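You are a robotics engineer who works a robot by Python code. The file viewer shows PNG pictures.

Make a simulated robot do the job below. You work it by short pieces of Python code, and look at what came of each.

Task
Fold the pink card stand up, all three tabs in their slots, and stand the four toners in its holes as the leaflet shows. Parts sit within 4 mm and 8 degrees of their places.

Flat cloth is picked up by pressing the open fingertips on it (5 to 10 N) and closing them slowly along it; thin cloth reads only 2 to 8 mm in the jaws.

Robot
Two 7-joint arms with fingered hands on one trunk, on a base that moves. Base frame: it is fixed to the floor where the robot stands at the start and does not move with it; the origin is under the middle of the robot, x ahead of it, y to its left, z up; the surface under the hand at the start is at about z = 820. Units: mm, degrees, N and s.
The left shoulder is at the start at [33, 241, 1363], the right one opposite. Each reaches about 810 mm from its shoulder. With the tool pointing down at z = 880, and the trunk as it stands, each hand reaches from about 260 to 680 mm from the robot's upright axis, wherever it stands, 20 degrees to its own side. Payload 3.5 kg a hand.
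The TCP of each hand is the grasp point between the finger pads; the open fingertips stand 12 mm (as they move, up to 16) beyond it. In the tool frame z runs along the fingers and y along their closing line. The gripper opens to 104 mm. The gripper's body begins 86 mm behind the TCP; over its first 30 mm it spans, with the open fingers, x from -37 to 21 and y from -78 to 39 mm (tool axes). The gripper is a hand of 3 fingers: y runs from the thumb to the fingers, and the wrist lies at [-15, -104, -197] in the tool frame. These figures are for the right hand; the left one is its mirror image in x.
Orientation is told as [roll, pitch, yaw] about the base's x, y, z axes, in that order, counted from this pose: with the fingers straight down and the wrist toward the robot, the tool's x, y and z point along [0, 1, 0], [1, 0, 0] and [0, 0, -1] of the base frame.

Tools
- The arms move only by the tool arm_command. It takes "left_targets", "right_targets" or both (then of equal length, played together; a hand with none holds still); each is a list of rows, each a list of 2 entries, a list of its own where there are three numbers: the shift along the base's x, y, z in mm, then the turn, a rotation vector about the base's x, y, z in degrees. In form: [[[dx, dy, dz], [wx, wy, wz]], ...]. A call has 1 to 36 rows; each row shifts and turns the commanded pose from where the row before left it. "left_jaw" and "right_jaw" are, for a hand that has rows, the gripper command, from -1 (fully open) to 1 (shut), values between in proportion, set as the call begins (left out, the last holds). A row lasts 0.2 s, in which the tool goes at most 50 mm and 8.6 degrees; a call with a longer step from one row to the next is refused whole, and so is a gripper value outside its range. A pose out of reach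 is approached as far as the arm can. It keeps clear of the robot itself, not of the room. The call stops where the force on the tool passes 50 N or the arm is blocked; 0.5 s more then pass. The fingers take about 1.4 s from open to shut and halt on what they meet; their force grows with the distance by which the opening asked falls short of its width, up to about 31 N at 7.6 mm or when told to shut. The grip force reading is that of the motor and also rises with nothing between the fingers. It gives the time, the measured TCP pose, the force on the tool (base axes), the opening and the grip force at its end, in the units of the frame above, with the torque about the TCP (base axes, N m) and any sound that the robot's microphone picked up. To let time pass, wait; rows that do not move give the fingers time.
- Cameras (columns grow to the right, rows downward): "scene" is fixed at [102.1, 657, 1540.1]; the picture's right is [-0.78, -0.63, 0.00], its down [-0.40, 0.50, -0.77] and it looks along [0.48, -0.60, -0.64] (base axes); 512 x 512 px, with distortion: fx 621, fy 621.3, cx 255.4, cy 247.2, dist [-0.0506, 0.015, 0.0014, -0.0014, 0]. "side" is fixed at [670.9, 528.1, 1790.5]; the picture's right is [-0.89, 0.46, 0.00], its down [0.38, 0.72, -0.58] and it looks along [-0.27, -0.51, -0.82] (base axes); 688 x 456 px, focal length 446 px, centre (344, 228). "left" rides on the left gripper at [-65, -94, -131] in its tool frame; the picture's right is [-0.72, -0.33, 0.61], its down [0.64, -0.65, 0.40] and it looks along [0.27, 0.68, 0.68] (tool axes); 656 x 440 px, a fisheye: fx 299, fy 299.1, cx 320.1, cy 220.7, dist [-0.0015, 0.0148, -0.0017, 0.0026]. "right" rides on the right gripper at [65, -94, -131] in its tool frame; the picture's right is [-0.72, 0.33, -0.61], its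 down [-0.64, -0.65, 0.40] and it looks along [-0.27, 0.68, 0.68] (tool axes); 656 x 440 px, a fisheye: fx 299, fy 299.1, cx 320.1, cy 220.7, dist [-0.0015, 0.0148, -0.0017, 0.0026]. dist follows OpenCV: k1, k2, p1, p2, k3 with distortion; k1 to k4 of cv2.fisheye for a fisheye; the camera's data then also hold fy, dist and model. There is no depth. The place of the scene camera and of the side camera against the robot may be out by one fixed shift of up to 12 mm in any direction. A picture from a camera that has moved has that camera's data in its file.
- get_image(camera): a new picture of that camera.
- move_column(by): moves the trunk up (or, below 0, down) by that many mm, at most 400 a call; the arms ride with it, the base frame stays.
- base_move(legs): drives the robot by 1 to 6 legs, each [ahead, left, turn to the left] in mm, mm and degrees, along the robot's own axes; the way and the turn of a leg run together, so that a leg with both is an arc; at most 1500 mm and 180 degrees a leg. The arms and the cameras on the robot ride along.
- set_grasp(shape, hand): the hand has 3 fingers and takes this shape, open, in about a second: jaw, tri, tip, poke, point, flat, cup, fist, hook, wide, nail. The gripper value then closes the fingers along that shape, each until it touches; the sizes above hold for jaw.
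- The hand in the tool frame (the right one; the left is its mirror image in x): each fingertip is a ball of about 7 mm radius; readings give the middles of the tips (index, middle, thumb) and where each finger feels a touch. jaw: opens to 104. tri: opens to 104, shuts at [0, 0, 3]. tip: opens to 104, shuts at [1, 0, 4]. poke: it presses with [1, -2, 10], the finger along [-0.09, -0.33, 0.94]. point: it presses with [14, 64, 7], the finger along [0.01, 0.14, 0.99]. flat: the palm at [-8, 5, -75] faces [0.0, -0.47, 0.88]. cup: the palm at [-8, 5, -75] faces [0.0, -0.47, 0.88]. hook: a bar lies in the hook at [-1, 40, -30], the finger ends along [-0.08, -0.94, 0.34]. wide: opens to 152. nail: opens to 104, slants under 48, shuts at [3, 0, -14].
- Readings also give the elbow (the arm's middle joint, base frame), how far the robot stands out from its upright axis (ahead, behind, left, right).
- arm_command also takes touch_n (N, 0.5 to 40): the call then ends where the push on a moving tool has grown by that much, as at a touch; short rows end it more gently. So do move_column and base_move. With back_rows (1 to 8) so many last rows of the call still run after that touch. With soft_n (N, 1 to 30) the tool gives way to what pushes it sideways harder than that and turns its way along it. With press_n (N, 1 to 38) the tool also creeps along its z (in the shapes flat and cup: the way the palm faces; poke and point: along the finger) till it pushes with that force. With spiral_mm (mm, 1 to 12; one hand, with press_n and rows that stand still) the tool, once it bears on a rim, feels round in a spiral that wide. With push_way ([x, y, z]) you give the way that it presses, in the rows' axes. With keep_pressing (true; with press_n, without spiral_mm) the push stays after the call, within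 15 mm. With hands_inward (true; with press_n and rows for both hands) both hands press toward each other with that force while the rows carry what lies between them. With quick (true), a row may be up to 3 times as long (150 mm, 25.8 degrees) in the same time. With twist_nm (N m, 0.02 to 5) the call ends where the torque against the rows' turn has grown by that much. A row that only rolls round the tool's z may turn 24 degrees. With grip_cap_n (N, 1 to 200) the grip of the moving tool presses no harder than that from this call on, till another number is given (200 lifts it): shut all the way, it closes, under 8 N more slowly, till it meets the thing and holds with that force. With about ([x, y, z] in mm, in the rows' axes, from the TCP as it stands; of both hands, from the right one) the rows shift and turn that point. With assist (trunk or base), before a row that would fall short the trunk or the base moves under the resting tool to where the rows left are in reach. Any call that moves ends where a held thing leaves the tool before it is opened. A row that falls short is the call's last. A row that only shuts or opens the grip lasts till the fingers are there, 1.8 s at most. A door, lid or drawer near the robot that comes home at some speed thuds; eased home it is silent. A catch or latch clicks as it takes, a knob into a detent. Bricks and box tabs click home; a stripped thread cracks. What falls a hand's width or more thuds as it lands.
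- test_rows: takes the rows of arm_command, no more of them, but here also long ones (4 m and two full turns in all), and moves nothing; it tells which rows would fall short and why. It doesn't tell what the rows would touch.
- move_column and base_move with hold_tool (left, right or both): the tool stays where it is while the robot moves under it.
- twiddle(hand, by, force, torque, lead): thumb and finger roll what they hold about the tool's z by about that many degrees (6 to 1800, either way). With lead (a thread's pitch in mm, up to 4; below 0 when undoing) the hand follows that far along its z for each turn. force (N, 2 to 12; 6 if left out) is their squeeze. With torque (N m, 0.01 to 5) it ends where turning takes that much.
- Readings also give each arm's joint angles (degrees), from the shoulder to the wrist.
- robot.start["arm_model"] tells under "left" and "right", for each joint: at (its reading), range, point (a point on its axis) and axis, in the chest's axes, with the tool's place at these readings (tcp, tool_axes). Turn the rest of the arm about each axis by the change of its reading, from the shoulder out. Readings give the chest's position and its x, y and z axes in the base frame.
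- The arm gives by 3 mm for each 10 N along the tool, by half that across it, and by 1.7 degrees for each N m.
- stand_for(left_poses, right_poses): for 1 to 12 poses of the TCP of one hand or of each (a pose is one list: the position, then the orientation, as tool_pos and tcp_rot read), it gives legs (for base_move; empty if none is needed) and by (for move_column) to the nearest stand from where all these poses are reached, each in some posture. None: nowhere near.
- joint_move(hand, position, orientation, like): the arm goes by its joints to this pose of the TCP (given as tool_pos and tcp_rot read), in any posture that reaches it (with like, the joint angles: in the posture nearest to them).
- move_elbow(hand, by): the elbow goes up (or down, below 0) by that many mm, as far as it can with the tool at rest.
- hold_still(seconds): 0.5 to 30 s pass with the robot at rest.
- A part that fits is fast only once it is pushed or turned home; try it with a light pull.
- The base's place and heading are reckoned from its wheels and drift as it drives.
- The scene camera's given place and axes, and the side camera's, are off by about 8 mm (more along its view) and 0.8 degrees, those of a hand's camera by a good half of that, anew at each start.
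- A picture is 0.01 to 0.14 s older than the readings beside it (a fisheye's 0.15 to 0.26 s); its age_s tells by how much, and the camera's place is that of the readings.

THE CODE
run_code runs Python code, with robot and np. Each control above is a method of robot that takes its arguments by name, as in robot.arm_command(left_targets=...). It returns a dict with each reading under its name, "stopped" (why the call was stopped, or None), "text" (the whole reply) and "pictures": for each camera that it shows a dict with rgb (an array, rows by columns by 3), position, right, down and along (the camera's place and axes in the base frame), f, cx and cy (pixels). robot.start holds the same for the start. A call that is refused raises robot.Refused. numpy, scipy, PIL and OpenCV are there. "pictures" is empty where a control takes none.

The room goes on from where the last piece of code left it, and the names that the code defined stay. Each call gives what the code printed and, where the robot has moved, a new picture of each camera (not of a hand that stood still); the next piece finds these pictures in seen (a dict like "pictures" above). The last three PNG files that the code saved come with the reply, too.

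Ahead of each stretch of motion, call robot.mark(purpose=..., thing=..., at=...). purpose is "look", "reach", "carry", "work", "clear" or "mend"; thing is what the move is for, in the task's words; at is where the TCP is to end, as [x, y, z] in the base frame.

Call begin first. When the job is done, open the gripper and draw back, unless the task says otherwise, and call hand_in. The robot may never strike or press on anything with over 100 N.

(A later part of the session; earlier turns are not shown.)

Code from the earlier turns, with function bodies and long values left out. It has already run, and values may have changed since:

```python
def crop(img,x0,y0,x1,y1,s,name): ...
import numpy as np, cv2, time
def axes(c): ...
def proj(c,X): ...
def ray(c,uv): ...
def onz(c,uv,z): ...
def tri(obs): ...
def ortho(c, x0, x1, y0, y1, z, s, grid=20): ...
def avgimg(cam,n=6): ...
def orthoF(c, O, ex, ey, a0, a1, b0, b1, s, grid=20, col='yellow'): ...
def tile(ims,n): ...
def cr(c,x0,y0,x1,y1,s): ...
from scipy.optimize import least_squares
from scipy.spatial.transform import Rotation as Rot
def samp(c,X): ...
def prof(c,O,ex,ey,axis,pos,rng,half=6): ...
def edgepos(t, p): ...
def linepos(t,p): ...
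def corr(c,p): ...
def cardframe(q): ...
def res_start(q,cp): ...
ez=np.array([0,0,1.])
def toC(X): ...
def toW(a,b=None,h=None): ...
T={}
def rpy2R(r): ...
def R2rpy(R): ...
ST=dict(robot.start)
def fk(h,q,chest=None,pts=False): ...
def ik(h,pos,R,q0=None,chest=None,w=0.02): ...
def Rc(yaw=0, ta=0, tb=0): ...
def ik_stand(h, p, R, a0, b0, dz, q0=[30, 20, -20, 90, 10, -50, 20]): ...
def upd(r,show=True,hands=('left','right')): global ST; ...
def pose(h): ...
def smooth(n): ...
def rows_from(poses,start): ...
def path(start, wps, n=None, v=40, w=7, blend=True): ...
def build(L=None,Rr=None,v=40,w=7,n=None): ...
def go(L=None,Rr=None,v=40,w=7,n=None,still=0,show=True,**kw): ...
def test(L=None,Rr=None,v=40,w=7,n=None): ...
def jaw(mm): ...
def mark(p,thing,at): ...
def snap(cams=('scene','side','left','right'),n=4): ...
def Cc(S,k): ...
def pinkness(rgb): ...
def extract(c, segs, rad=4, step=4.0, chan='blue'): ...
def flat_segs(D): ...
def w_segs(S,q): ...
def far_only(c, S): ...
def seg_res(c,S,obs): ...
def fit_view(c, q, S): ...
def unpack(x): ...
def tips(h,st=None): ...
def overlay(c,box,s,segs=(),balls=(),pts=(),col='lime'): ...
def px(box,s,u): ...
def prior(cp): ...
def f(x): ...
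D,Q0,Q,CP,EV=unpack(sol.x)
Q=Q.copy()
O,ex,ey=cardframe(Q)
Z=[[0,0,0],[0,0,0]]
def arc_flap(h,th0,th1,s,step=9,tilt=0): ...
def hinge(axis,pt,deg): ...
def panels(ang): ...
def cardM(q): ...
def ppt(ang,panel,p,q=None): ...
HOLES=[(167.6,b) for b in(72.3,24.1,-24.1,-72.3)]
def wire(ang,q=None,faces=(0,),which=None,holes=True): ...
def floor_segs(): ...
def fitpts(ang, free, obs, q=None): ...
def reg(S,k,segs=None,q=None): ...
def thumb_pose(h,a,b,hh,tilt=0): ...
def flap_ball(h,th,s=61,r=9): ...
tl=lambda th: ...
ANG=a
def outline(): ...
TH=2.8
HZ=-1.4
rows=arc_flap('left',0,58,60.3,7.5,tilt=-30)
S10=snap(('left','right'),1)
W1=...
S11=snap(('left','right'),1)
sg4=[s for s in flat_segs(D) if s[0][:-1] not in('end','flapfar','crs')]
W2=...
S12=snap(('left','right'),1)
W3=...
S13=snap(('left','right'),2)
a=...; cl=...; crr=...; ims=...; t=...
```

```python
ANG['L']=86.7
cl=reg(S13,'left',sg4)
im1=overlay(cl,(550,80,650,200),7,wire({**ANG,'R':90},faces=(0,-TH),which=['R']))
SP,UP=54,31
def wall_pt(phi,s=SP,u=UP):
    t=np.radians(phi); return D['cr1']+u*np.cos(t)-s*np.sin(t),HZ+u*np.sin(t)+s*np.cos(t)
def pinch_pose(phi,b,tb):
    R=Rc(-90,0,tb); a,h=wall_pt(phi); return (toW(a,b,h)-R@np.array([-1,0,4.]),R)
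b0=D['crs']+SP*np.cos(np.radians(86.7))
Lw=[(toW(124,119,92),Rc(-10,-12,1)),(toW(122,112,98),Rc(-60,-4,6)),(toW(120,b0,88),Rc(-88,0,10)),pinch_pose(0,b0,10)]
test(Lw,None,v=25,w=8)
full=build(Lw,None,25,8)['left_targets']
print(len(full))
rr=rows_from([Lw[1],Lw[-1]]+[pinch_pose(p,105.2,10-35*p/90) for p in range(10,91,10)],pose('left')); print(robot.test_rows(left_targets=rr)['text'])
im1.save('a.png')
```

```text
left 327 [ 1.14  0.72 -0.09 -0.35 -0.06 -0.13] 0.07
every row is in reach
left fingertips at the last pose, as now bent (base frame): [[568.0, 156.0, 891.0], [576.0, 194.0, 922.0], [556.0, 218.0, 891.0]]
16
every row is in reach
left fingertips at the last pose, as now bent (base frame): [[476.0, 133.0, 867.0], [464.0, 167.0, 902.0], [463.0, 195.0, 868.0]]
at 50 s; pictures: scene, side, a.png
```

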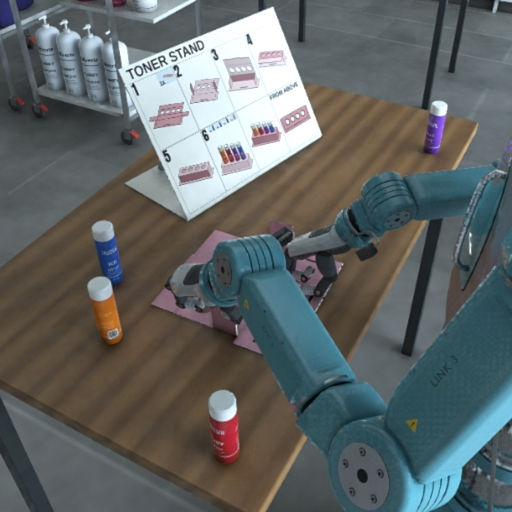

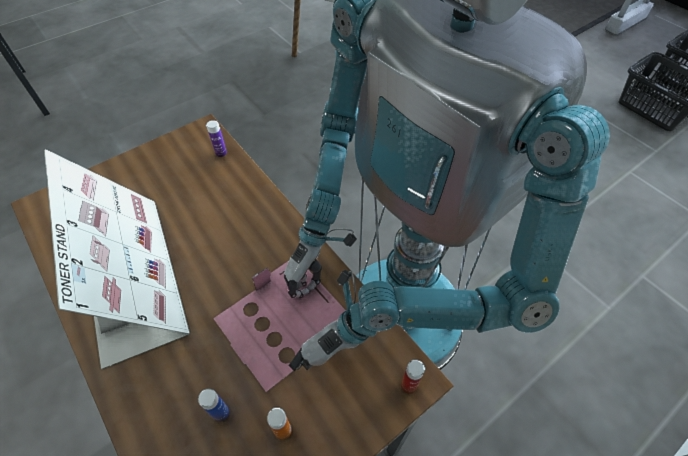

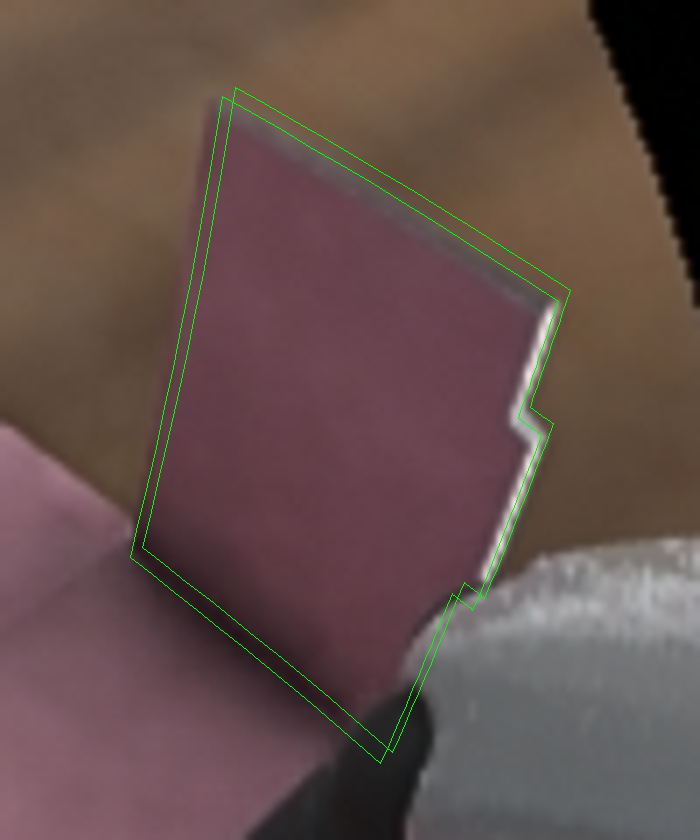

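```python
Lw=[(toW(124,128,92),Rc(-10,-12,1)),(toW(122,115,98),Rc(-60,-4,6)),(toW(120,b0,88),Rc(-88,0,10)),pinch_pose(0,b0,10)]
mark('reach','left side flap, to raise the back wall by it',Lw[-1][0])
upd(robot.set_grasp(shape='tip',hand='left'),False)
r=go(Lw,None,v=25,w=8,left_jaw=jaw(24)); print(r['left_joint angles'],np.round(toC(r['left_elbow'])))
print(np.round(toC(tips('left')),1))
S14=snap(('left','right'),2)
cl,crr=reg(S14,'left',sg4),reg(S14,'right',sg4); B=[(x,7) for x in tips('left')]
tile([overlay(cl,(230,170,450,370),4,wire(ANG,faces=(0,-TH),which=['L']),B),overlay(crr,(80,0,300,200),4,wire(ANG,faces=(0,-TH),which=['L']),B)],2).save('a.png')
```

```text
t 54.9 stopped: None
  left C [117.9 108.1  54.7] rot [-9.9, -0.1, -77.9] F [ 0.4 -0.4 -0.7] gap 22.8 grip 0.1 tips [[-0.6, 19.5, 4.0], [8.4, -3.9, -46.8], [0.3, -20.1, 2.7]]
   right_still pressing with : 8
   right_touch : [[-0.7, 7.9, -10.4], None, [-1.4, -8.1, -9.5]]
   left joints allow a turn about the tool's z of : [30.0, -170.0]
[48.3, 20.2, -50.4, 62.9, 82.1, -76.8, -63.6] [-82. 334. 289.]
[[116.6  88.6  50.9]
 [134.2 112.1  99.4]
 [117.7 128.2  52. ]]
left 139 [-2.17 -3.59 -1.81  0.21 -0.2  -0.16] 0.07
right 255 [-0.97  1.77  0.58  0.17 -0.15 -0.27] 0.11
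at 55 s; pictures: scene, left, side, a.png
```

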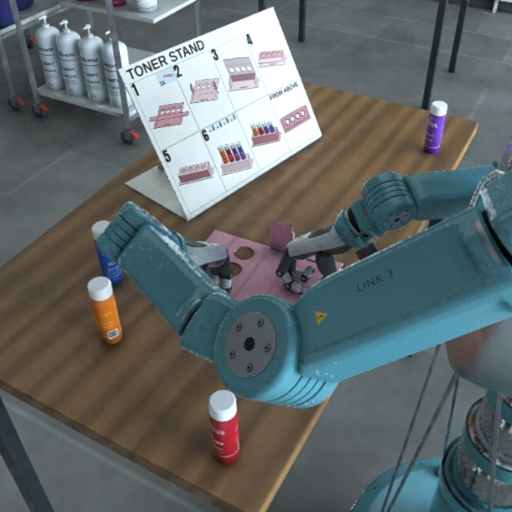

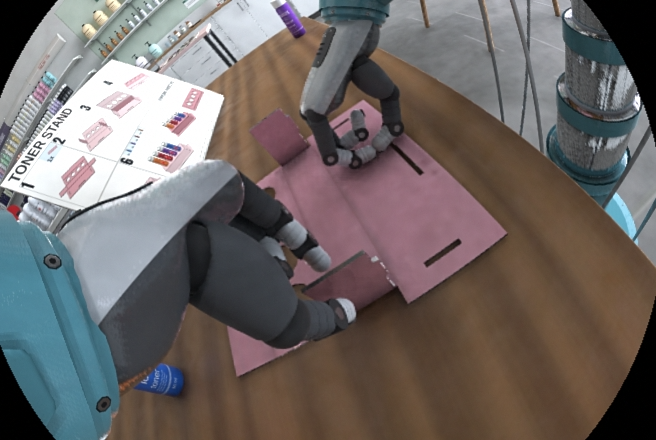

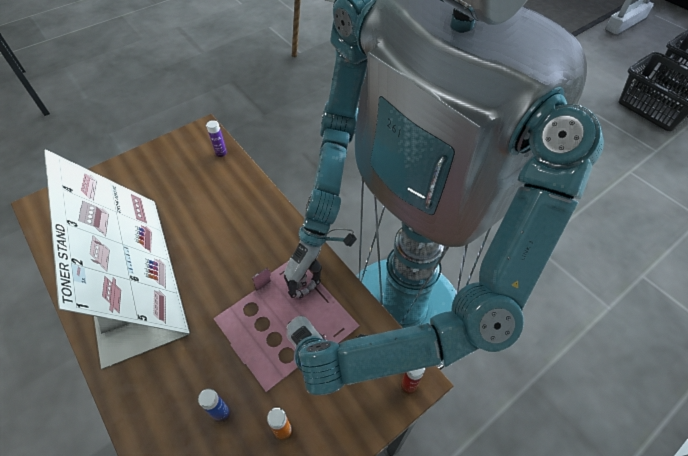

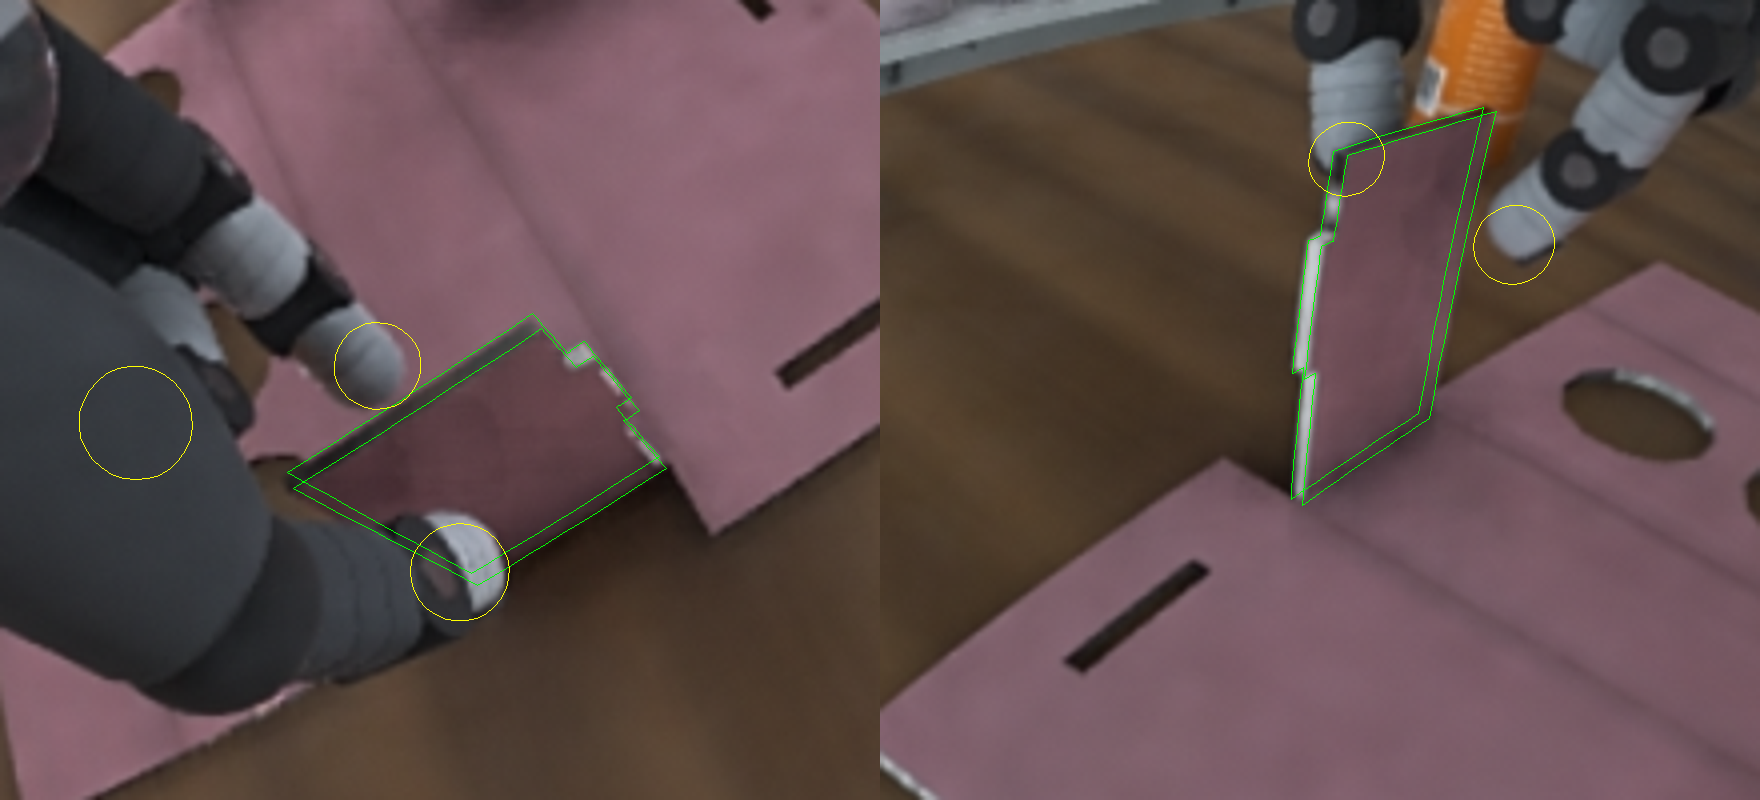

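```python
mark('work','raise the back wall by the left flap',pinch_pose(90,105.2,-25)[0])
r=upd(robot.arm_command(right_targets=[Z]*2,press_n=13,push_way=[0,0,-1],keep_pressing=True),hands=('right',))
r=upd(robot.arm_command(left_targets=[[[float(x) for x in -1.5*ez-1.5*ey],[0,0,0]]]+[Z]*2,left_jaw=1,grip_cap_n=8),hands=('left',))
print(np.round(toC(tips('left')),1))
S15=snap(('left','right'),2)
cl,crr=reg(S15,'left',sg4),reg(S15,'right',sg4); B=[(x,7) for x in tips('left')]
tile([overlay(cl,(270,210,410,350),6,wire({**ANG,'L':89},faces=(0,-TH),which=['L']),B),overlay(crr,(130,0,270,140),6,wire({**ANG,'L':89},faces=(0,-TH),which=['L']),B)],2).save('a.png')
```

```text
t 55.5 stopped: None
  right C [ 35.9 -22.6  -8.9] rot [15.4, -0.5, 12.3] F [-3.  -0.7 13.9] gap 3.2 grip 0.7 tips [[4.6, 7.1, -15.1], [-9.0, -3.8, -49.1], [3.2, -6.7, -17.3]]
   left_mean force : [0.0, -0.24, 0.09]
   right_mean force : [-1.25, -1.7, 11.15]
   right_still pressing with : 13
   right_touch : [[-0.5, 8.7, -9.8], None, [-2.6, -8.6, -9.6]]
   right joints allow a turn about the tool's z of : [20.0, -60.0]
t 56.6 stopped: None
  left C [120.3 107.4  55.3] rot [-9.9, 0.0, -77.8] F [-0.8  0.4  0.8] gap 0.0 grip 2.8 tips [[-0.8, 4.9, 4.0], [8.4, -3.9, -46.8], [0.8, -10.9, 3.6]]
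   left_mean force : [0.02, 0.07, -0.04]
   left_touch : [[-0.6, -1.9, 5.3], None, [-0.2, -4.7, 3.2]]
   right_mean force : [-2.13, -2.11, 13.73]
   right_still pressing with : 13
   right_touch : [[-1.2, 8.0, -9.5], None, [-1.9, -8.7, -10.0]]
   left joints allow a turn about the tool's z of : [30.0, -170.0]
[[118.8 102.5  51.5]
 [136.6 111.3 100. ]
 [120.4 118.3  51.6]]
left 155 [-2.14 -1.02 -0.81 -0.02 -0.2  -0.27] 0.07
right 256 [-0.42  0.41  0.2   0.19 -0.17 -0.25] 0.09
at 57 s; pictures: scene, left, side, a.png
```

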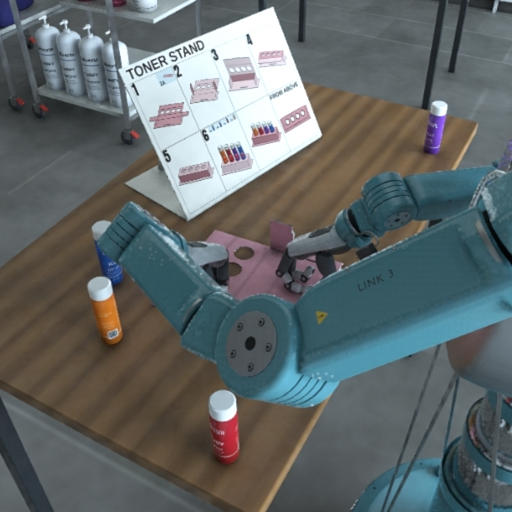

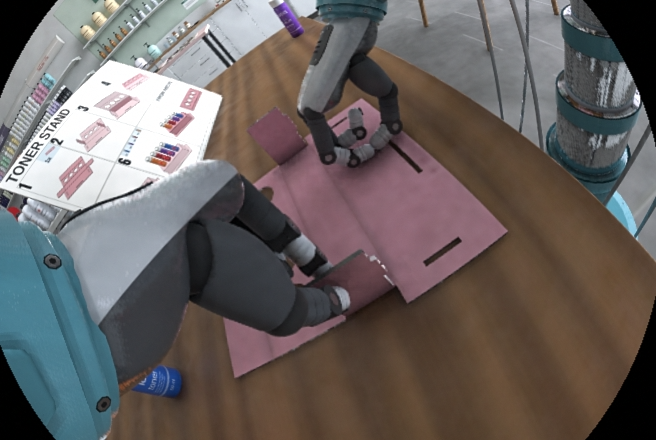

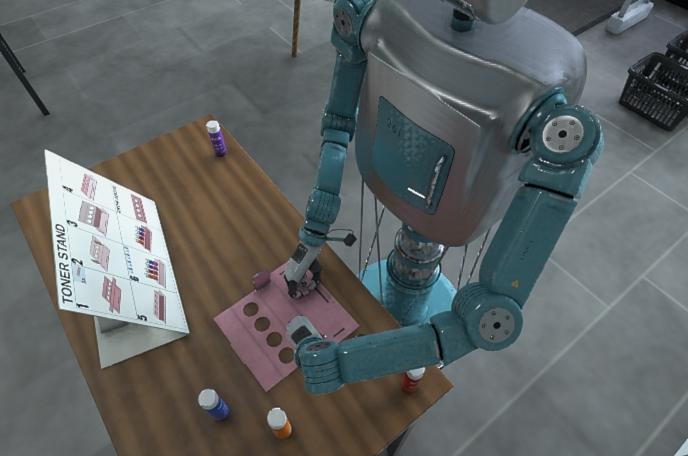

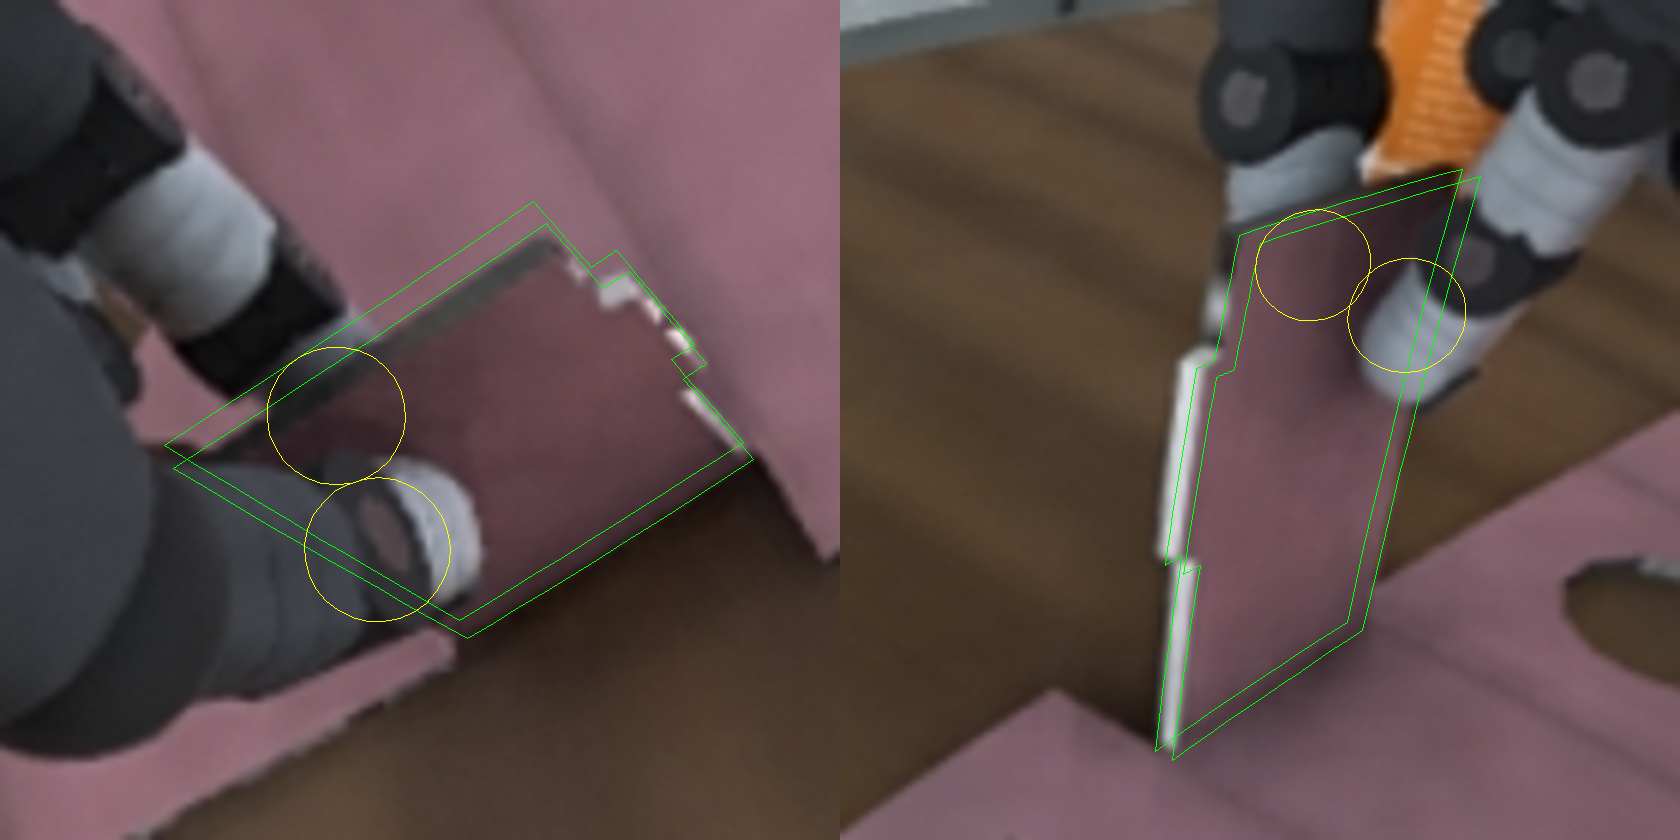

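```python
def onb(c,uv,b):
    d=ray(c,uv)[0]; o=np.asarray(c['position']); t=(b-(o-O)@ey)/(d@ey); return toC(o+t*d)
pc=onb(crr,px((130,0),6,(572,350)),108.5-1.4-6.5); print(pc)
UP=0.5*(pc[0]+119)-D['cr1']; SP=0.5*(pc[2]+50.5)-HZ; print(UP,SP)
def wall_rows(p0,p1,db=0,step=8,roll=-35/90):
    p,R=pose('left'); off=np.array([0,-3.3,4.]); g0=p+R@off; n=int(np.ceil(abs(p1-p0)/step)); out=[]
    a0,h0=wall_pt(p0,SP,UP)
    for i,ph in enumerate(np.linspace(p0,p1,n+1)[1:]):
        a,h=wall_pt(ph,SP,UP); Rn=Rot.from_rotvec(ey*np.radians(roll*(ph-p0))).as_matrix()@R
        out.append((g0+(a-a0)*ex+(h-h0)*ez+db*(i+1)/n*ey-Rn@off,Rn))
    return rows_from(out,(p,R))
r=upd(robot.arm_command(left_targets=wall_rows(0,40,-3.2)+[Z]*2))
S16=snap(('left','right'),1)
sgF=floor_segs()
cl,crr=reg(S16,'left',sgF),reg(S16,'right',sgF); a={**ANG,'L':90,'back':40}
tile([overlay(cl,(200,60,520,400),2.8,wire(a,faces=(0,))),overlay(crr,(60,0,420,320),2.8,wire(a,faces=(0,)))],2).save('a.png')
```

```text
[118.88380887 100.6         47.55018591]
32.44190443266845 50.425092955409205
t 58.2 stopped: None
  left C [ 79.8 104.   63.2] rot [6.1, 0.0, -77.8] F [ 4.   1.9 -3.6] gap 0.0 grip 7.9 tips [[-2.6, 3.0, 4.2], [8.9, -2.9, -59.9], [-0.9, -10.5, 3.1]]
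  right C [ 33.7 -22.7  -7.3] rot [15.4, -0.4, 12.3] F [-4.3 -0.1 13.3] gap 3.5 grip 3.0 tips [[5.7, 6.2, -16.0], [-7.4, -4.3, -52.6], [3.9, -8.3, -17.5]]
   left_mean force : [2.48, 1.63, -3.61]
   left_touch : [[-1.7, -1.2, 2.5], None, [0.7, -6.3, 2.9]]
   right_mean force : [-4.71, -1.08, 12.46]
   right_still pressing with : 13
   right_touch : [[-0.3, 7.7, -10.2], None, [-1.0, -10.2, -10.0]]
   left joints allow a turn about the tool's z of : [150.0, -120.0]
left 13 [-1.03 -2.5   2.83 -0.05  0.14 -1.56] 0.25
right 52 [-4.25 -4.94  2.13  3.34 -2.46 -4.02] 0.11
at 58 s; pictures: scene, left, side
```

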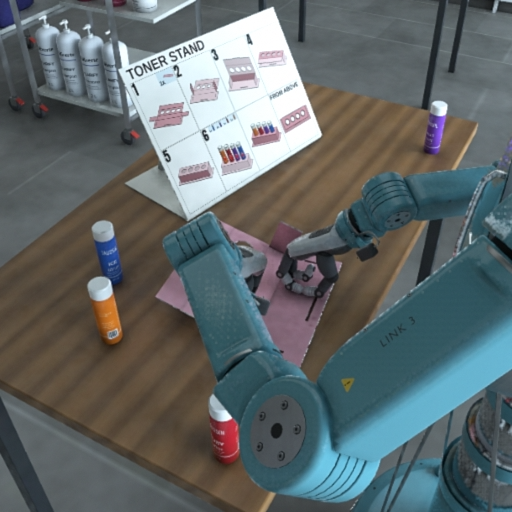

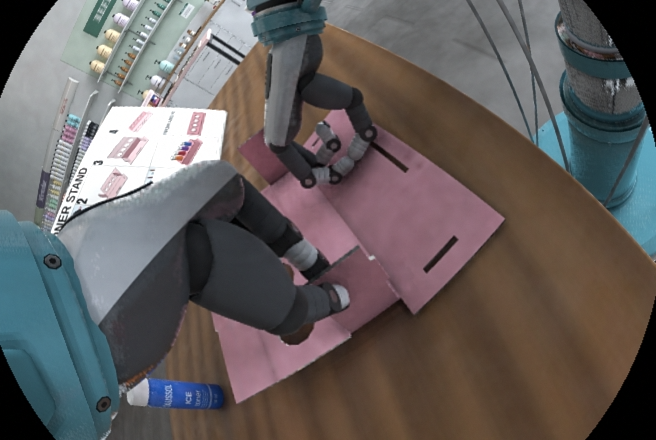

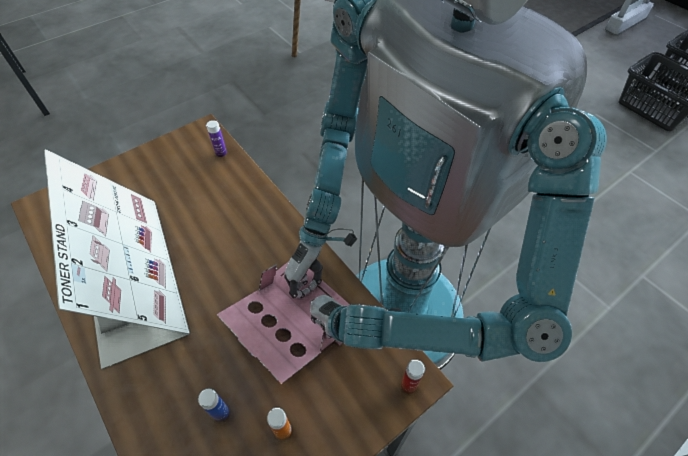

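```python
S16=snap(n=2)
CR_OFF=np.array([-0.6,1.0,0.4,0.18,-0.15,-0.26]); 
cl=corr(Cc(S16,'left'),np.array([-2,-2,-1.3,0.1,-.2,-.2])); crr=corr(Cc(S16,'right'),CR_OFF)
a={**ANG,'L':90,'back':40}
tile([overlay(cl,(200,80,520,410),2.8,wire(a,faces=(0,))),overlay(crr,(50,0,450,400),2.4,wire(a,faces=(0,)))],2).save('a.png')
```

```text
at 58 s; pictures: a.png
```

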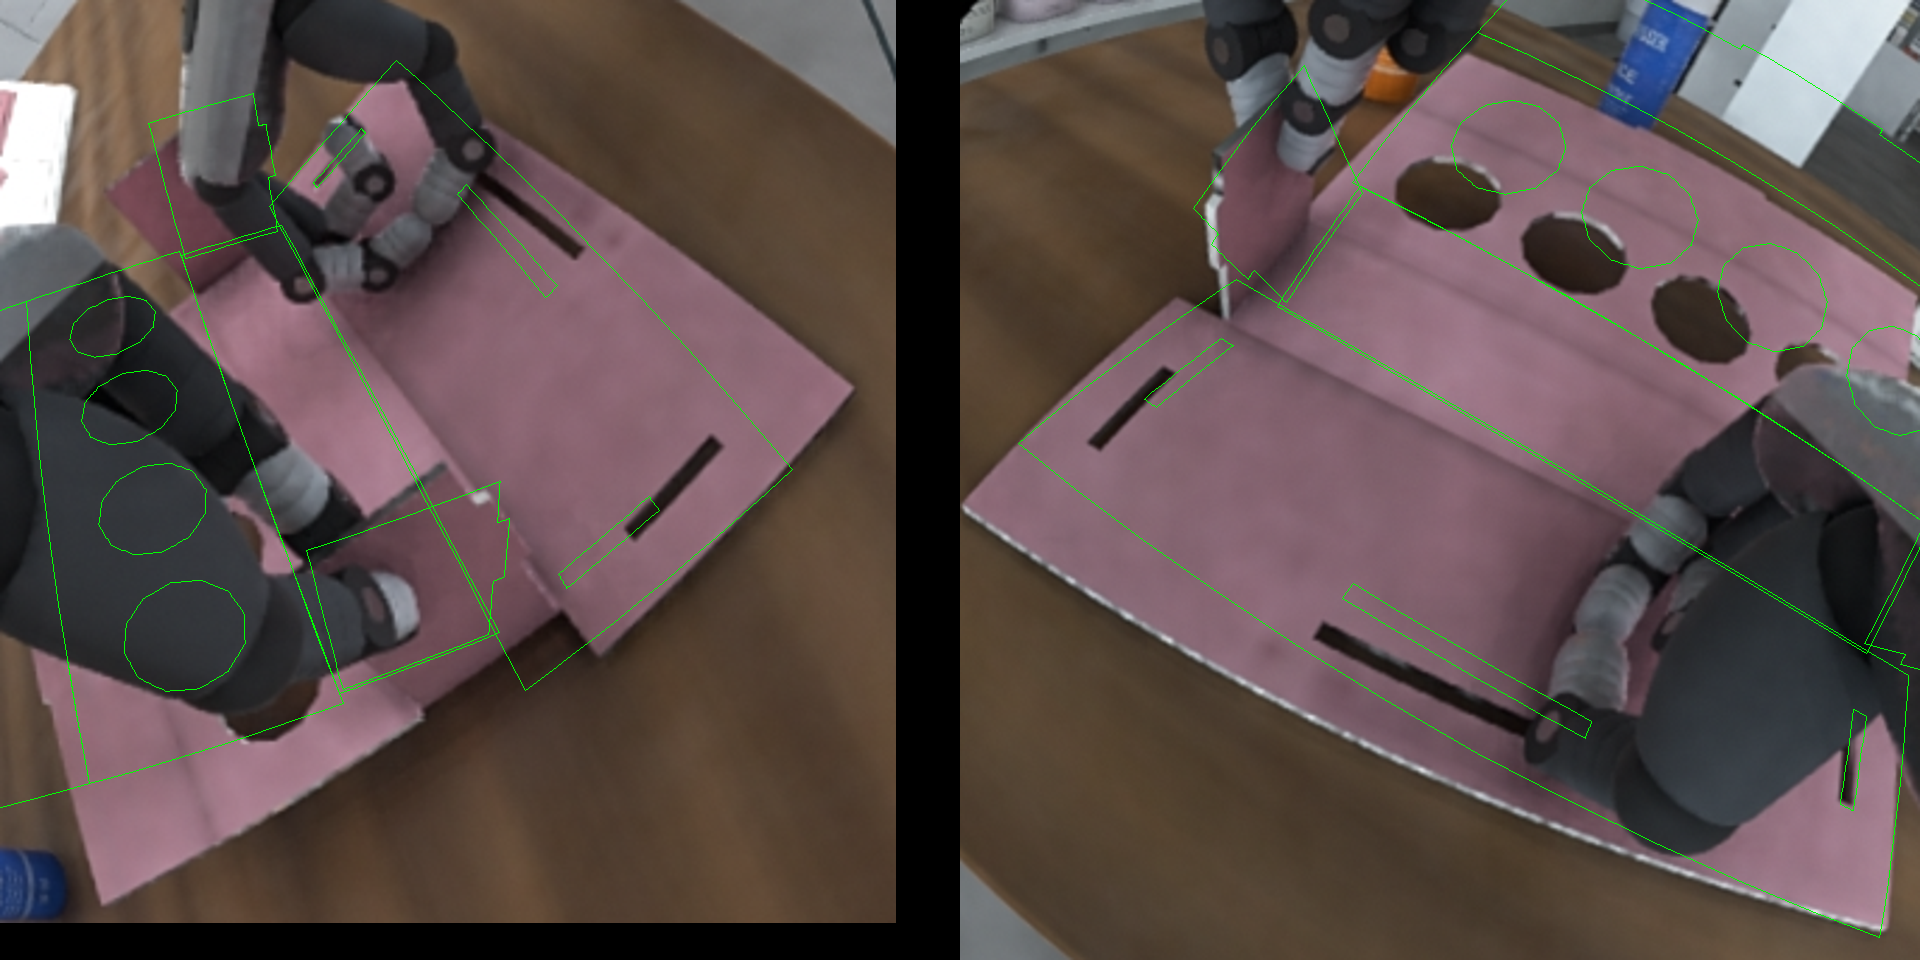

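```python
def fitall(obs,ang,free,q0,dof=6,camfix=True,show=True):
    q0=np.r_[q0,np.zeros(6-len(q0))]
    idx=list(range(6)) if dof==6 else [0,1,3]
    def un(x):
        q=q0.copy(); q[idx]=x[:len(idx)]; a=dict(ang); a.update(zip(free,map(float,x[len(idx):]))); return q,a
    def f(x):
        q,a=un(x); return np.concatenate([proj(c,ppt(a,p,P,q))-uv for c,p,P,uv in obs])
    s=least_squares(f,np.r_[q0[idx],[ang[k] for k in free]],loss='soft_l1',f_scale=2); q,a=un(s.x)
    if show: print('origin C',np.round(toC(q[:3]),1),'dyaw',round(q[3]-Q[3],1),'tilt',np.round(q[4:],1),{k:round(v,1) for k,v in a.items()},'rms',np.round(np.sqrt(np.mean(s.fun**2)),2))
    return q,a
F=D['front']; FL=D['floor']
PT=dict(fl=('floor',(F,FL,0)),fr=('floor',(F,-FL,0)),bl=('floor',(D['cr1'],FL,0)),br=('floor',(D['cr1'],-FL,0)),sl0=('floor',(31,D['slot'],0)),sl1=('floor',(62.5,D['slot'],0)),sr0=('floor',(31,-D['slot'],0)),sr1=('floor',(62.5,-D['slot'],0)),
 sfl=('floor',(D['slotF'],31.3,0)),sfr=('floor',(D['slotF'],-31.3,0)),farl=('front',(D['far'],D['top'],0)),farr=('front',(D['far'],-D['top'],0)),c2l=('top',(D['cr2'],D['top'],0)),c2r=('top',(D['cr2'],-D['top'],0)),c3l=('top',(D['cr3'],D['top'],0)),c3r=('top',(D['cr3'],-D['top'],0)),
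 Ln=('L',(89,D['end'],-1.4)),Lf=('L',(131,D['end'],-1.4)),Rn=('R',(89,-D['end'],-1.4)),Rf=('R',(131,-D['end'],-1.4)),**{f'h{i}':('top',(a,b,0)) for i,(a,b) in enumerate(HOLES)})
def mk(c,box,s,d,off=(0,0)): return [(c,PT[k][0],PT[k][1],px(box,s,np.array(u)-off)) for k,u in d.items()]
obs=mk(cl,(200,80),2.8,dict(fl=(853,388),bl=(600,656),sl0=(717,441),sl1=(631,534),sfl=(580,253),farl=(103,904),c2l=(425,717),Ln=(444,467),Rf=(104,189)))+mk(crr,(50,0),2.4,dict(fl=(2,507),bl=(216,297),sl0=(133,446),sl1=(210,371),sfl=(358,630),fr=(926,927),farl=(506,55),h0=(488,193),h1=(614,252),h2=(741,318),sr0=(888,803),Ln=(256,157)))
q,a=fitall(obs,{**ANG,'back':15},['back','top','front','L'],Q)
for k in('fl','fr','bl','br','farl','farr'): print(k,np.round(toC(ppt(a,*PT[k],q)),1))
print('pinch',np.round(toC(ppt(a,'L',(D['cr1']+UP,D['crs']+SP,-1.4),q)),1))
tile([overlay(cl,(200,80,520,410),2.8,wire(a,q)),overlay(crr,(50,0,450,400),2.4,wire(a,q))],2).save('a.png')
```

```text
origin C [-10.1  -2.6   1.2] dyaw 5.9 tilt [ 0.  -0.6] {'back': 17.4, 'top': 0.8, 'front': -4.0, 'L': 96.7, 'R': 92.3} rms 0.92
fl [-23.5 120.1   1.3]
fr [   1.8 -125.4    1.1]
bl [ 63.3 129.    2.3]
br [  88.6 -116.4    2.1]
farl [218.9 129.8  51. ]
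farr [241.  -85.7  50.8]
pinch [ 81.1 106.6  58.5]
at 58 s; pictures: a.png
```

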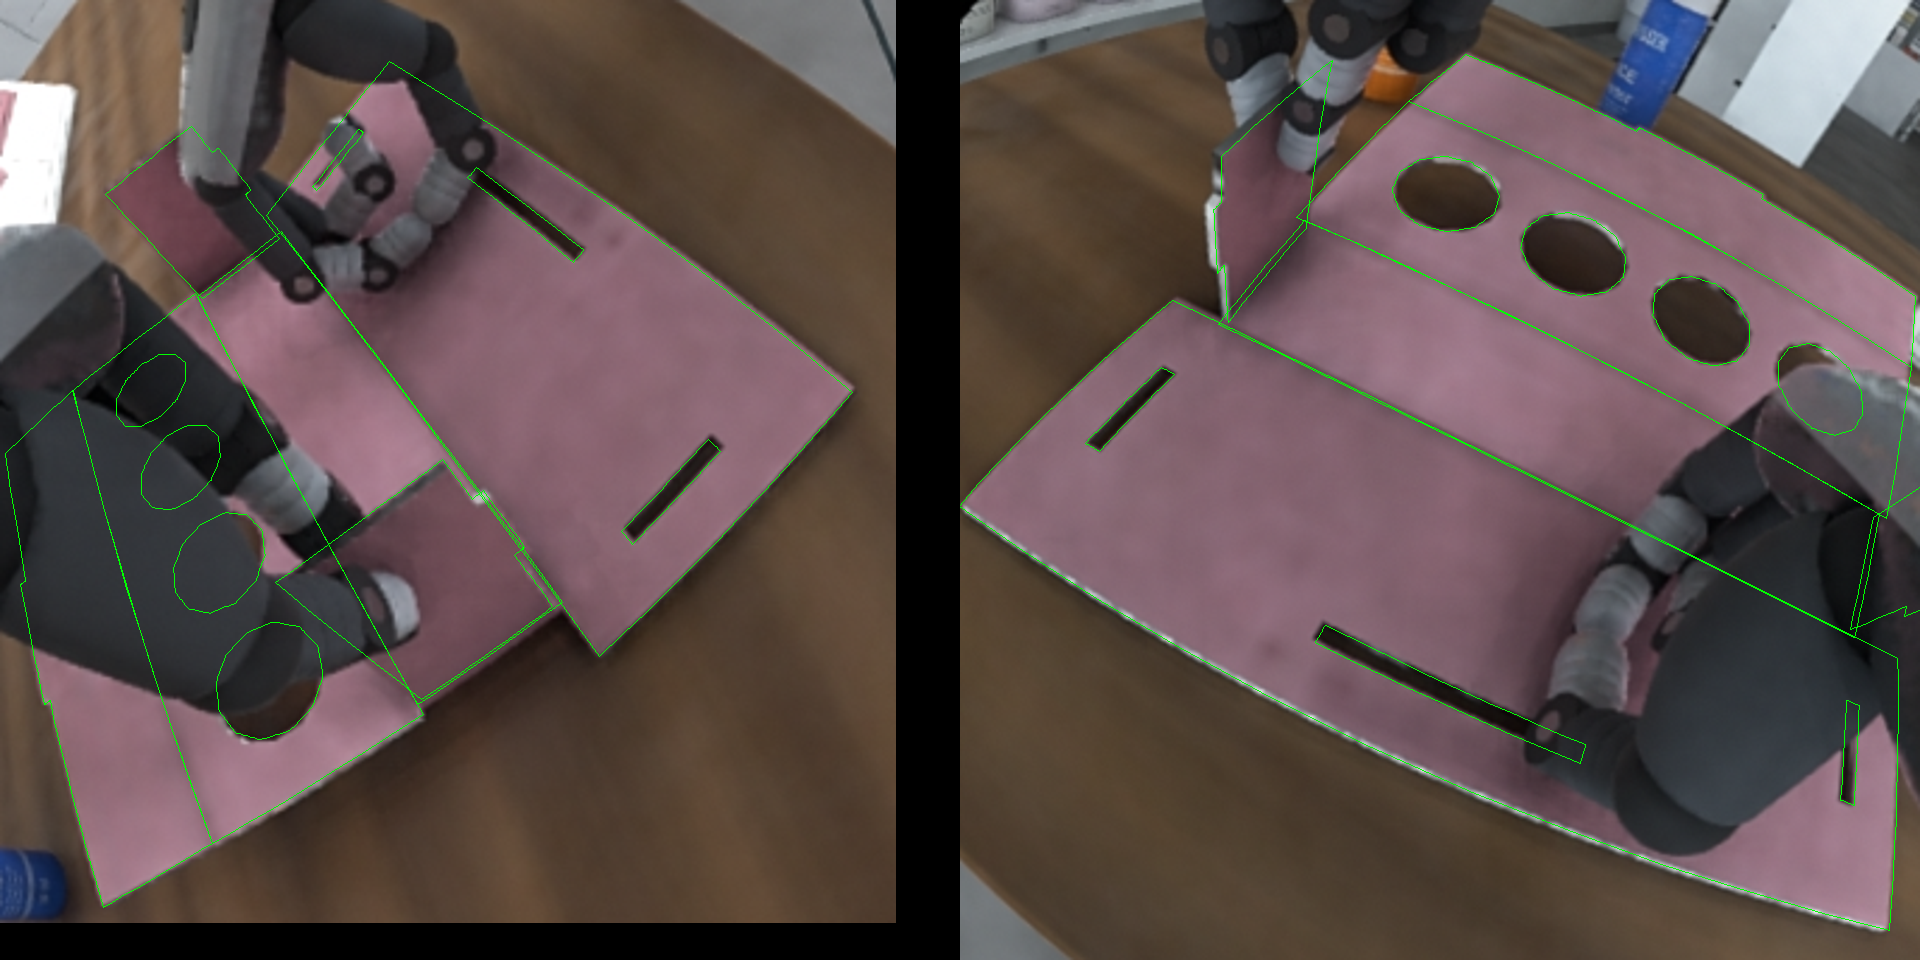

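```python
print(ST['left_ft_torque'],np.array(ST['left_ft_torque'])@np.array([ex,ey,ez]).T)
QOLD=Q.copy(); OBST={k:T[k] for k in T}
Q=np.r_[q[0],q[1],QOLD[2],q[3]]; O,ex,ey=cardframe(Q); ANG=a
for h in('left','right'): print(h,np.round(toC(pose(h)[0]),1))
def wall_poses(p0,p1,db=0,dyaw=0,step=8,roll=1.0,dh=0,hinge_h=0.0):
    p,R=pose('left'); off=np.array([0,-3.5,3.3]); g0=p+R@off; n=int(np.ceil(abs(p1-p0)/step)); out=[]
    a0,h0=wall_pt(p0,SP,UP)
    for i,ph in enumerate(np.linspace(p0,p1,n+1)[1:]):
        f=(i+1)/n; a,h=wall_pt(ph,SP,UP); Rn=Rot.from_rotvec(-ey*np.radians(roll*(ph-p0))).as_matrix()@Rot.from_rotvec(ez*np.radians(dyaw*f)).as_matrix()@R
        out.append((g0+(a-a0)*ex+(h-h0+dh*f)*ez+db*f*ey-Rn@off,Rn))
    return out
for roll in(1,0.8):
    Wp=wall_poses(17.4,90,5.9,5.9,roll=roll); print(robot.test_rows(left_targets=rows_from(Wp,pose('left')))['text'])
    p,R=Wp[-1]; print('cam',np.round(toC(p+R@[-65,-94,-131])),'wrist',np.round(toC(p+R@[15,-104,-197])))
    qq=ST['left_joint angles']
    for p,R in Wp: qq,e=ik('left',p,R,qq)
    print(np.round(qq),e,np.round(toC(fk('left',qq,pts=True)[2][3])))
print({k:np.round(toC(v)) for k,v in T.items()}, np.round(toC([[329,390,818],[516,-679,818]])))
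```

```text
[0.05, -0.06, -0.01] [ 0.03619011 -0.06921182 -0.01      ]
left [100.4  96.8  63.2]
right [ 41.5 -24.5  -7.3]
every row is in reach
left fingertips at the last pose, as now bent (base frame): [[459.0, 155.0, 855.0], [400.0, 143.0, 878.0], [454.0, 168.0, 856.0]]
cam [-110.  197.   -3.] wrist [-159.  207.   88.]
[-24.  13. -24. 102. -26.  11. -59.] 0.007301919709588298 [-373.  345.  205.]
every row is in reach
left fingertips at the last pose, as now bent (base frame): [[458.0, 155.0, 855.0], [407.0, 145.0, 893.0], [454.0, 168.0, 856.0]]
cam [-114.  197.   34.] wrist [-139.  207.  135.]
[-17.  25. -34. 112. -20. -12. -45.] 0.006024898671417078 [-330.  398.  210.]
{'blue': array([360.,  56., 108.]), 'orange': array([294., 173., 108.]), 'red': array([ 49., 296., 110.]), 'purple': array([ -88., -551.,  108.]), 'leafTL': array([ 447., -187.,  258.]), 'leafBL': array([ 307., -133.,   -3.]), 'leafTR': array([ 295., -580.,  257.]), 'leafBR': array([ 154., -523.,   -1.])} [[ -16.  363.   -4.]
 [-170. -712.   -4.]]
at 58 s; pictures: scene, side
```

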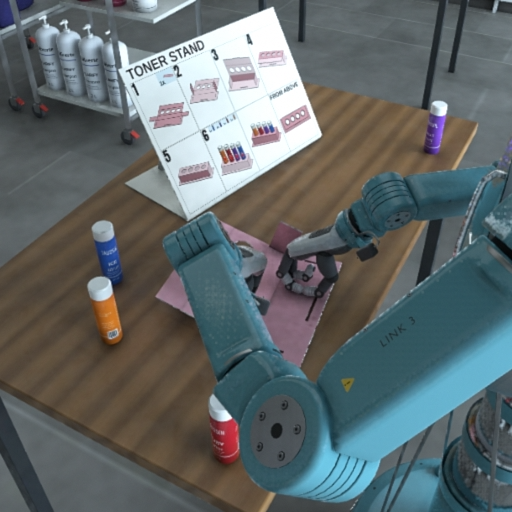

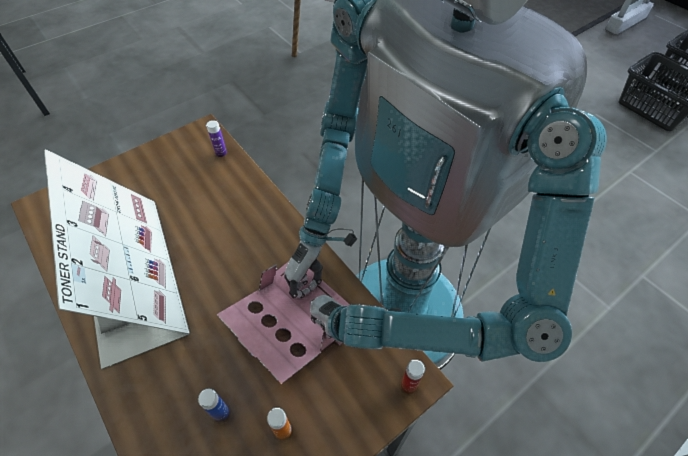

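```python
p,R=pose('right')
def ontool(c,uv,x,h='right'):
    p,R=pose(h); d=ray(c,uv)[0]; o=np.asarray(c['position']); t=(x-(o-p)@R[:,0])/(d@R[:,0]); X=o+t*d; return np.round((X-p)@R,1),np.round(toC(X),1)
for n,u,x in[('idxPIP',(302,287),13),('idxDIP',(377,276),12),('idxtip',(410,245),5),('thIP',(473,149),11),('midDIP',(373,183),-2),('idxMCP',(215,180),8)]:
    print(n,ontool(cl,px((200,80),2.8,u),x))
```

```text
idxPIP (array([ 13. ,  41.4, -36.6]), array([ 82.7, -25.8,  31.8]))
idxDIP (array([ 12. ,  23.1, -18.8]), array([ 65. , -20.2,  14.2]))
idxtip (array([  5. ,   8.9, -14.6]), array([ 50.4, -24.4,   8.1]))
thIP (array([ 11. , -30.1, -24.4]), array([ 11.8, -17.3,  19. ]))
midDIP (array([ -2. ,   1.4, -37.1]), array([ 41.5, -36.3,  28. ]))
idxMCP (array([  8. ,  30.7, -81.4]), array([ 70.1, -41.3,  73.5]))
at 58 s; pictures: none, as the robot has not moved
```

```python
mark('mend','pink card stand slid: firm grip, holding hand out of the wall\'s way',toW(31,-25,-7))
r=upd(robot.arm_command(left_targets=[[[float(x) for x in -1.5*ez+1.0*ex],[0,0,0]],Z],left_jaw=1,grip_cap_n=24),hands=('left',))
v=lambda x:[float(k) for k in x]
r=upd(robot.arm_command(right_targets=[[v(8*ez),[0,0,0]],[v(-10.5*ex),v(5.9*ez)],[v(-2*ez),[0,0,0]]]),hands=('right',))
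r=upd(robot.arm_command(right_targets=[Z]*4,press_n=13,push_way=[0,0,-1],keep_pressing=True))
S17=snap(('left','right'),2)
cl=corr(Cc(S17,'left'),np.array([-2,-2,-1.3,0.1,-.2,-.2])); crr=corr(Cc(S17,'right'),CR_OFF)
tile([overlay(cl,(200,80,520,410),2.8,wire(ANG)),overlay(crr,(50,0,450,400),2.4,wire(ANG))],2).save('a.png')
```

```text
t 59.1 stopped: None
  left C [102.1  96.5  61.2] rot [6.0, 0.0, -77.6] F [ 2.5  0.2 -2. ] gap 0.0 grip 24.6 tips [[-2.6, 3.0, 4.2], [8.4, -1.4, -57.5], [-0.7, -9.0, 3.3]]
   left_touch : [[-2.6, -1.0, 2.7], None, [0.1, -4.1, 2.6]]
   right_still pressing with : 13
   right_touch : [[-0.9, 7.5, -10.8], None, [-0.8, -9.8, -10.0]]
   left joints allow a turn about the tool's z of : [150.0, -120.0]
t 60.2 stopped: stopped in row 3 (right hand): the held thing left the tool; the commanded pose is now the measured one
  right C [ 35.  -26.   -3.9] rot [14.7, -0.3, 16.0] F [-1.5  0.9  3.1] gap 3.9 grip 0.1 tips [[3.2, 8.8, -14.5], [-8.0, -4.2, -50.9], [1.5, -9.3, -15.0]]
   left_touch : [[-1.9, -1.1, 4.4], None, [-0.6, -4.1, 2.7]]
   right_touch : [[-1.8, 13.1, -8.5], None, None]
   right joints allow a turn about the tool's z of : [30.0, -60.0]
   stopped in row 3 (right hand) : the held thing left the tool; the commanded pose is now the measured one
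t 61.4 stopped: None
  left C [100.5  96.3  60.1] rot [5.6, -0.1, -77.8] F [ 1.1  0.7 -5.7] gap 0.0 grip 23.8 tips [[-2.6, 3.0, 4.2], [8.4, -1.4, -57.5], [-0.7, -8.7, 2.8]]
  right C [ 36.8 -25.7  -7.4] rot [14.9, -0.6, 15.8] F [-2.9 -2.1 14.5] gap 4.9 grip 0.0 tips [[3.2, 8.8, -14.5], [-9.2, -3.8, -47.2], [2.1, -8.6, -16.2]]
   left_mean force : [0.5, 0.2, -3.63]
   left_touch : [[-1.6, -1.5, 3.9], None, [-1.4, -4.4, 3.0]]
   right_mean force : [-1.93, -1.84, 10.0]
   right_still pressing with : 13
   right_touch : [[-1.9, 12.2, -8.0], None, [-2.3, -9.1, -7.6]]
   right joints allow a turn about the tool's z of : [30.0, -60.0]
at 61 s; pictures: scene, right, side, a.png
```

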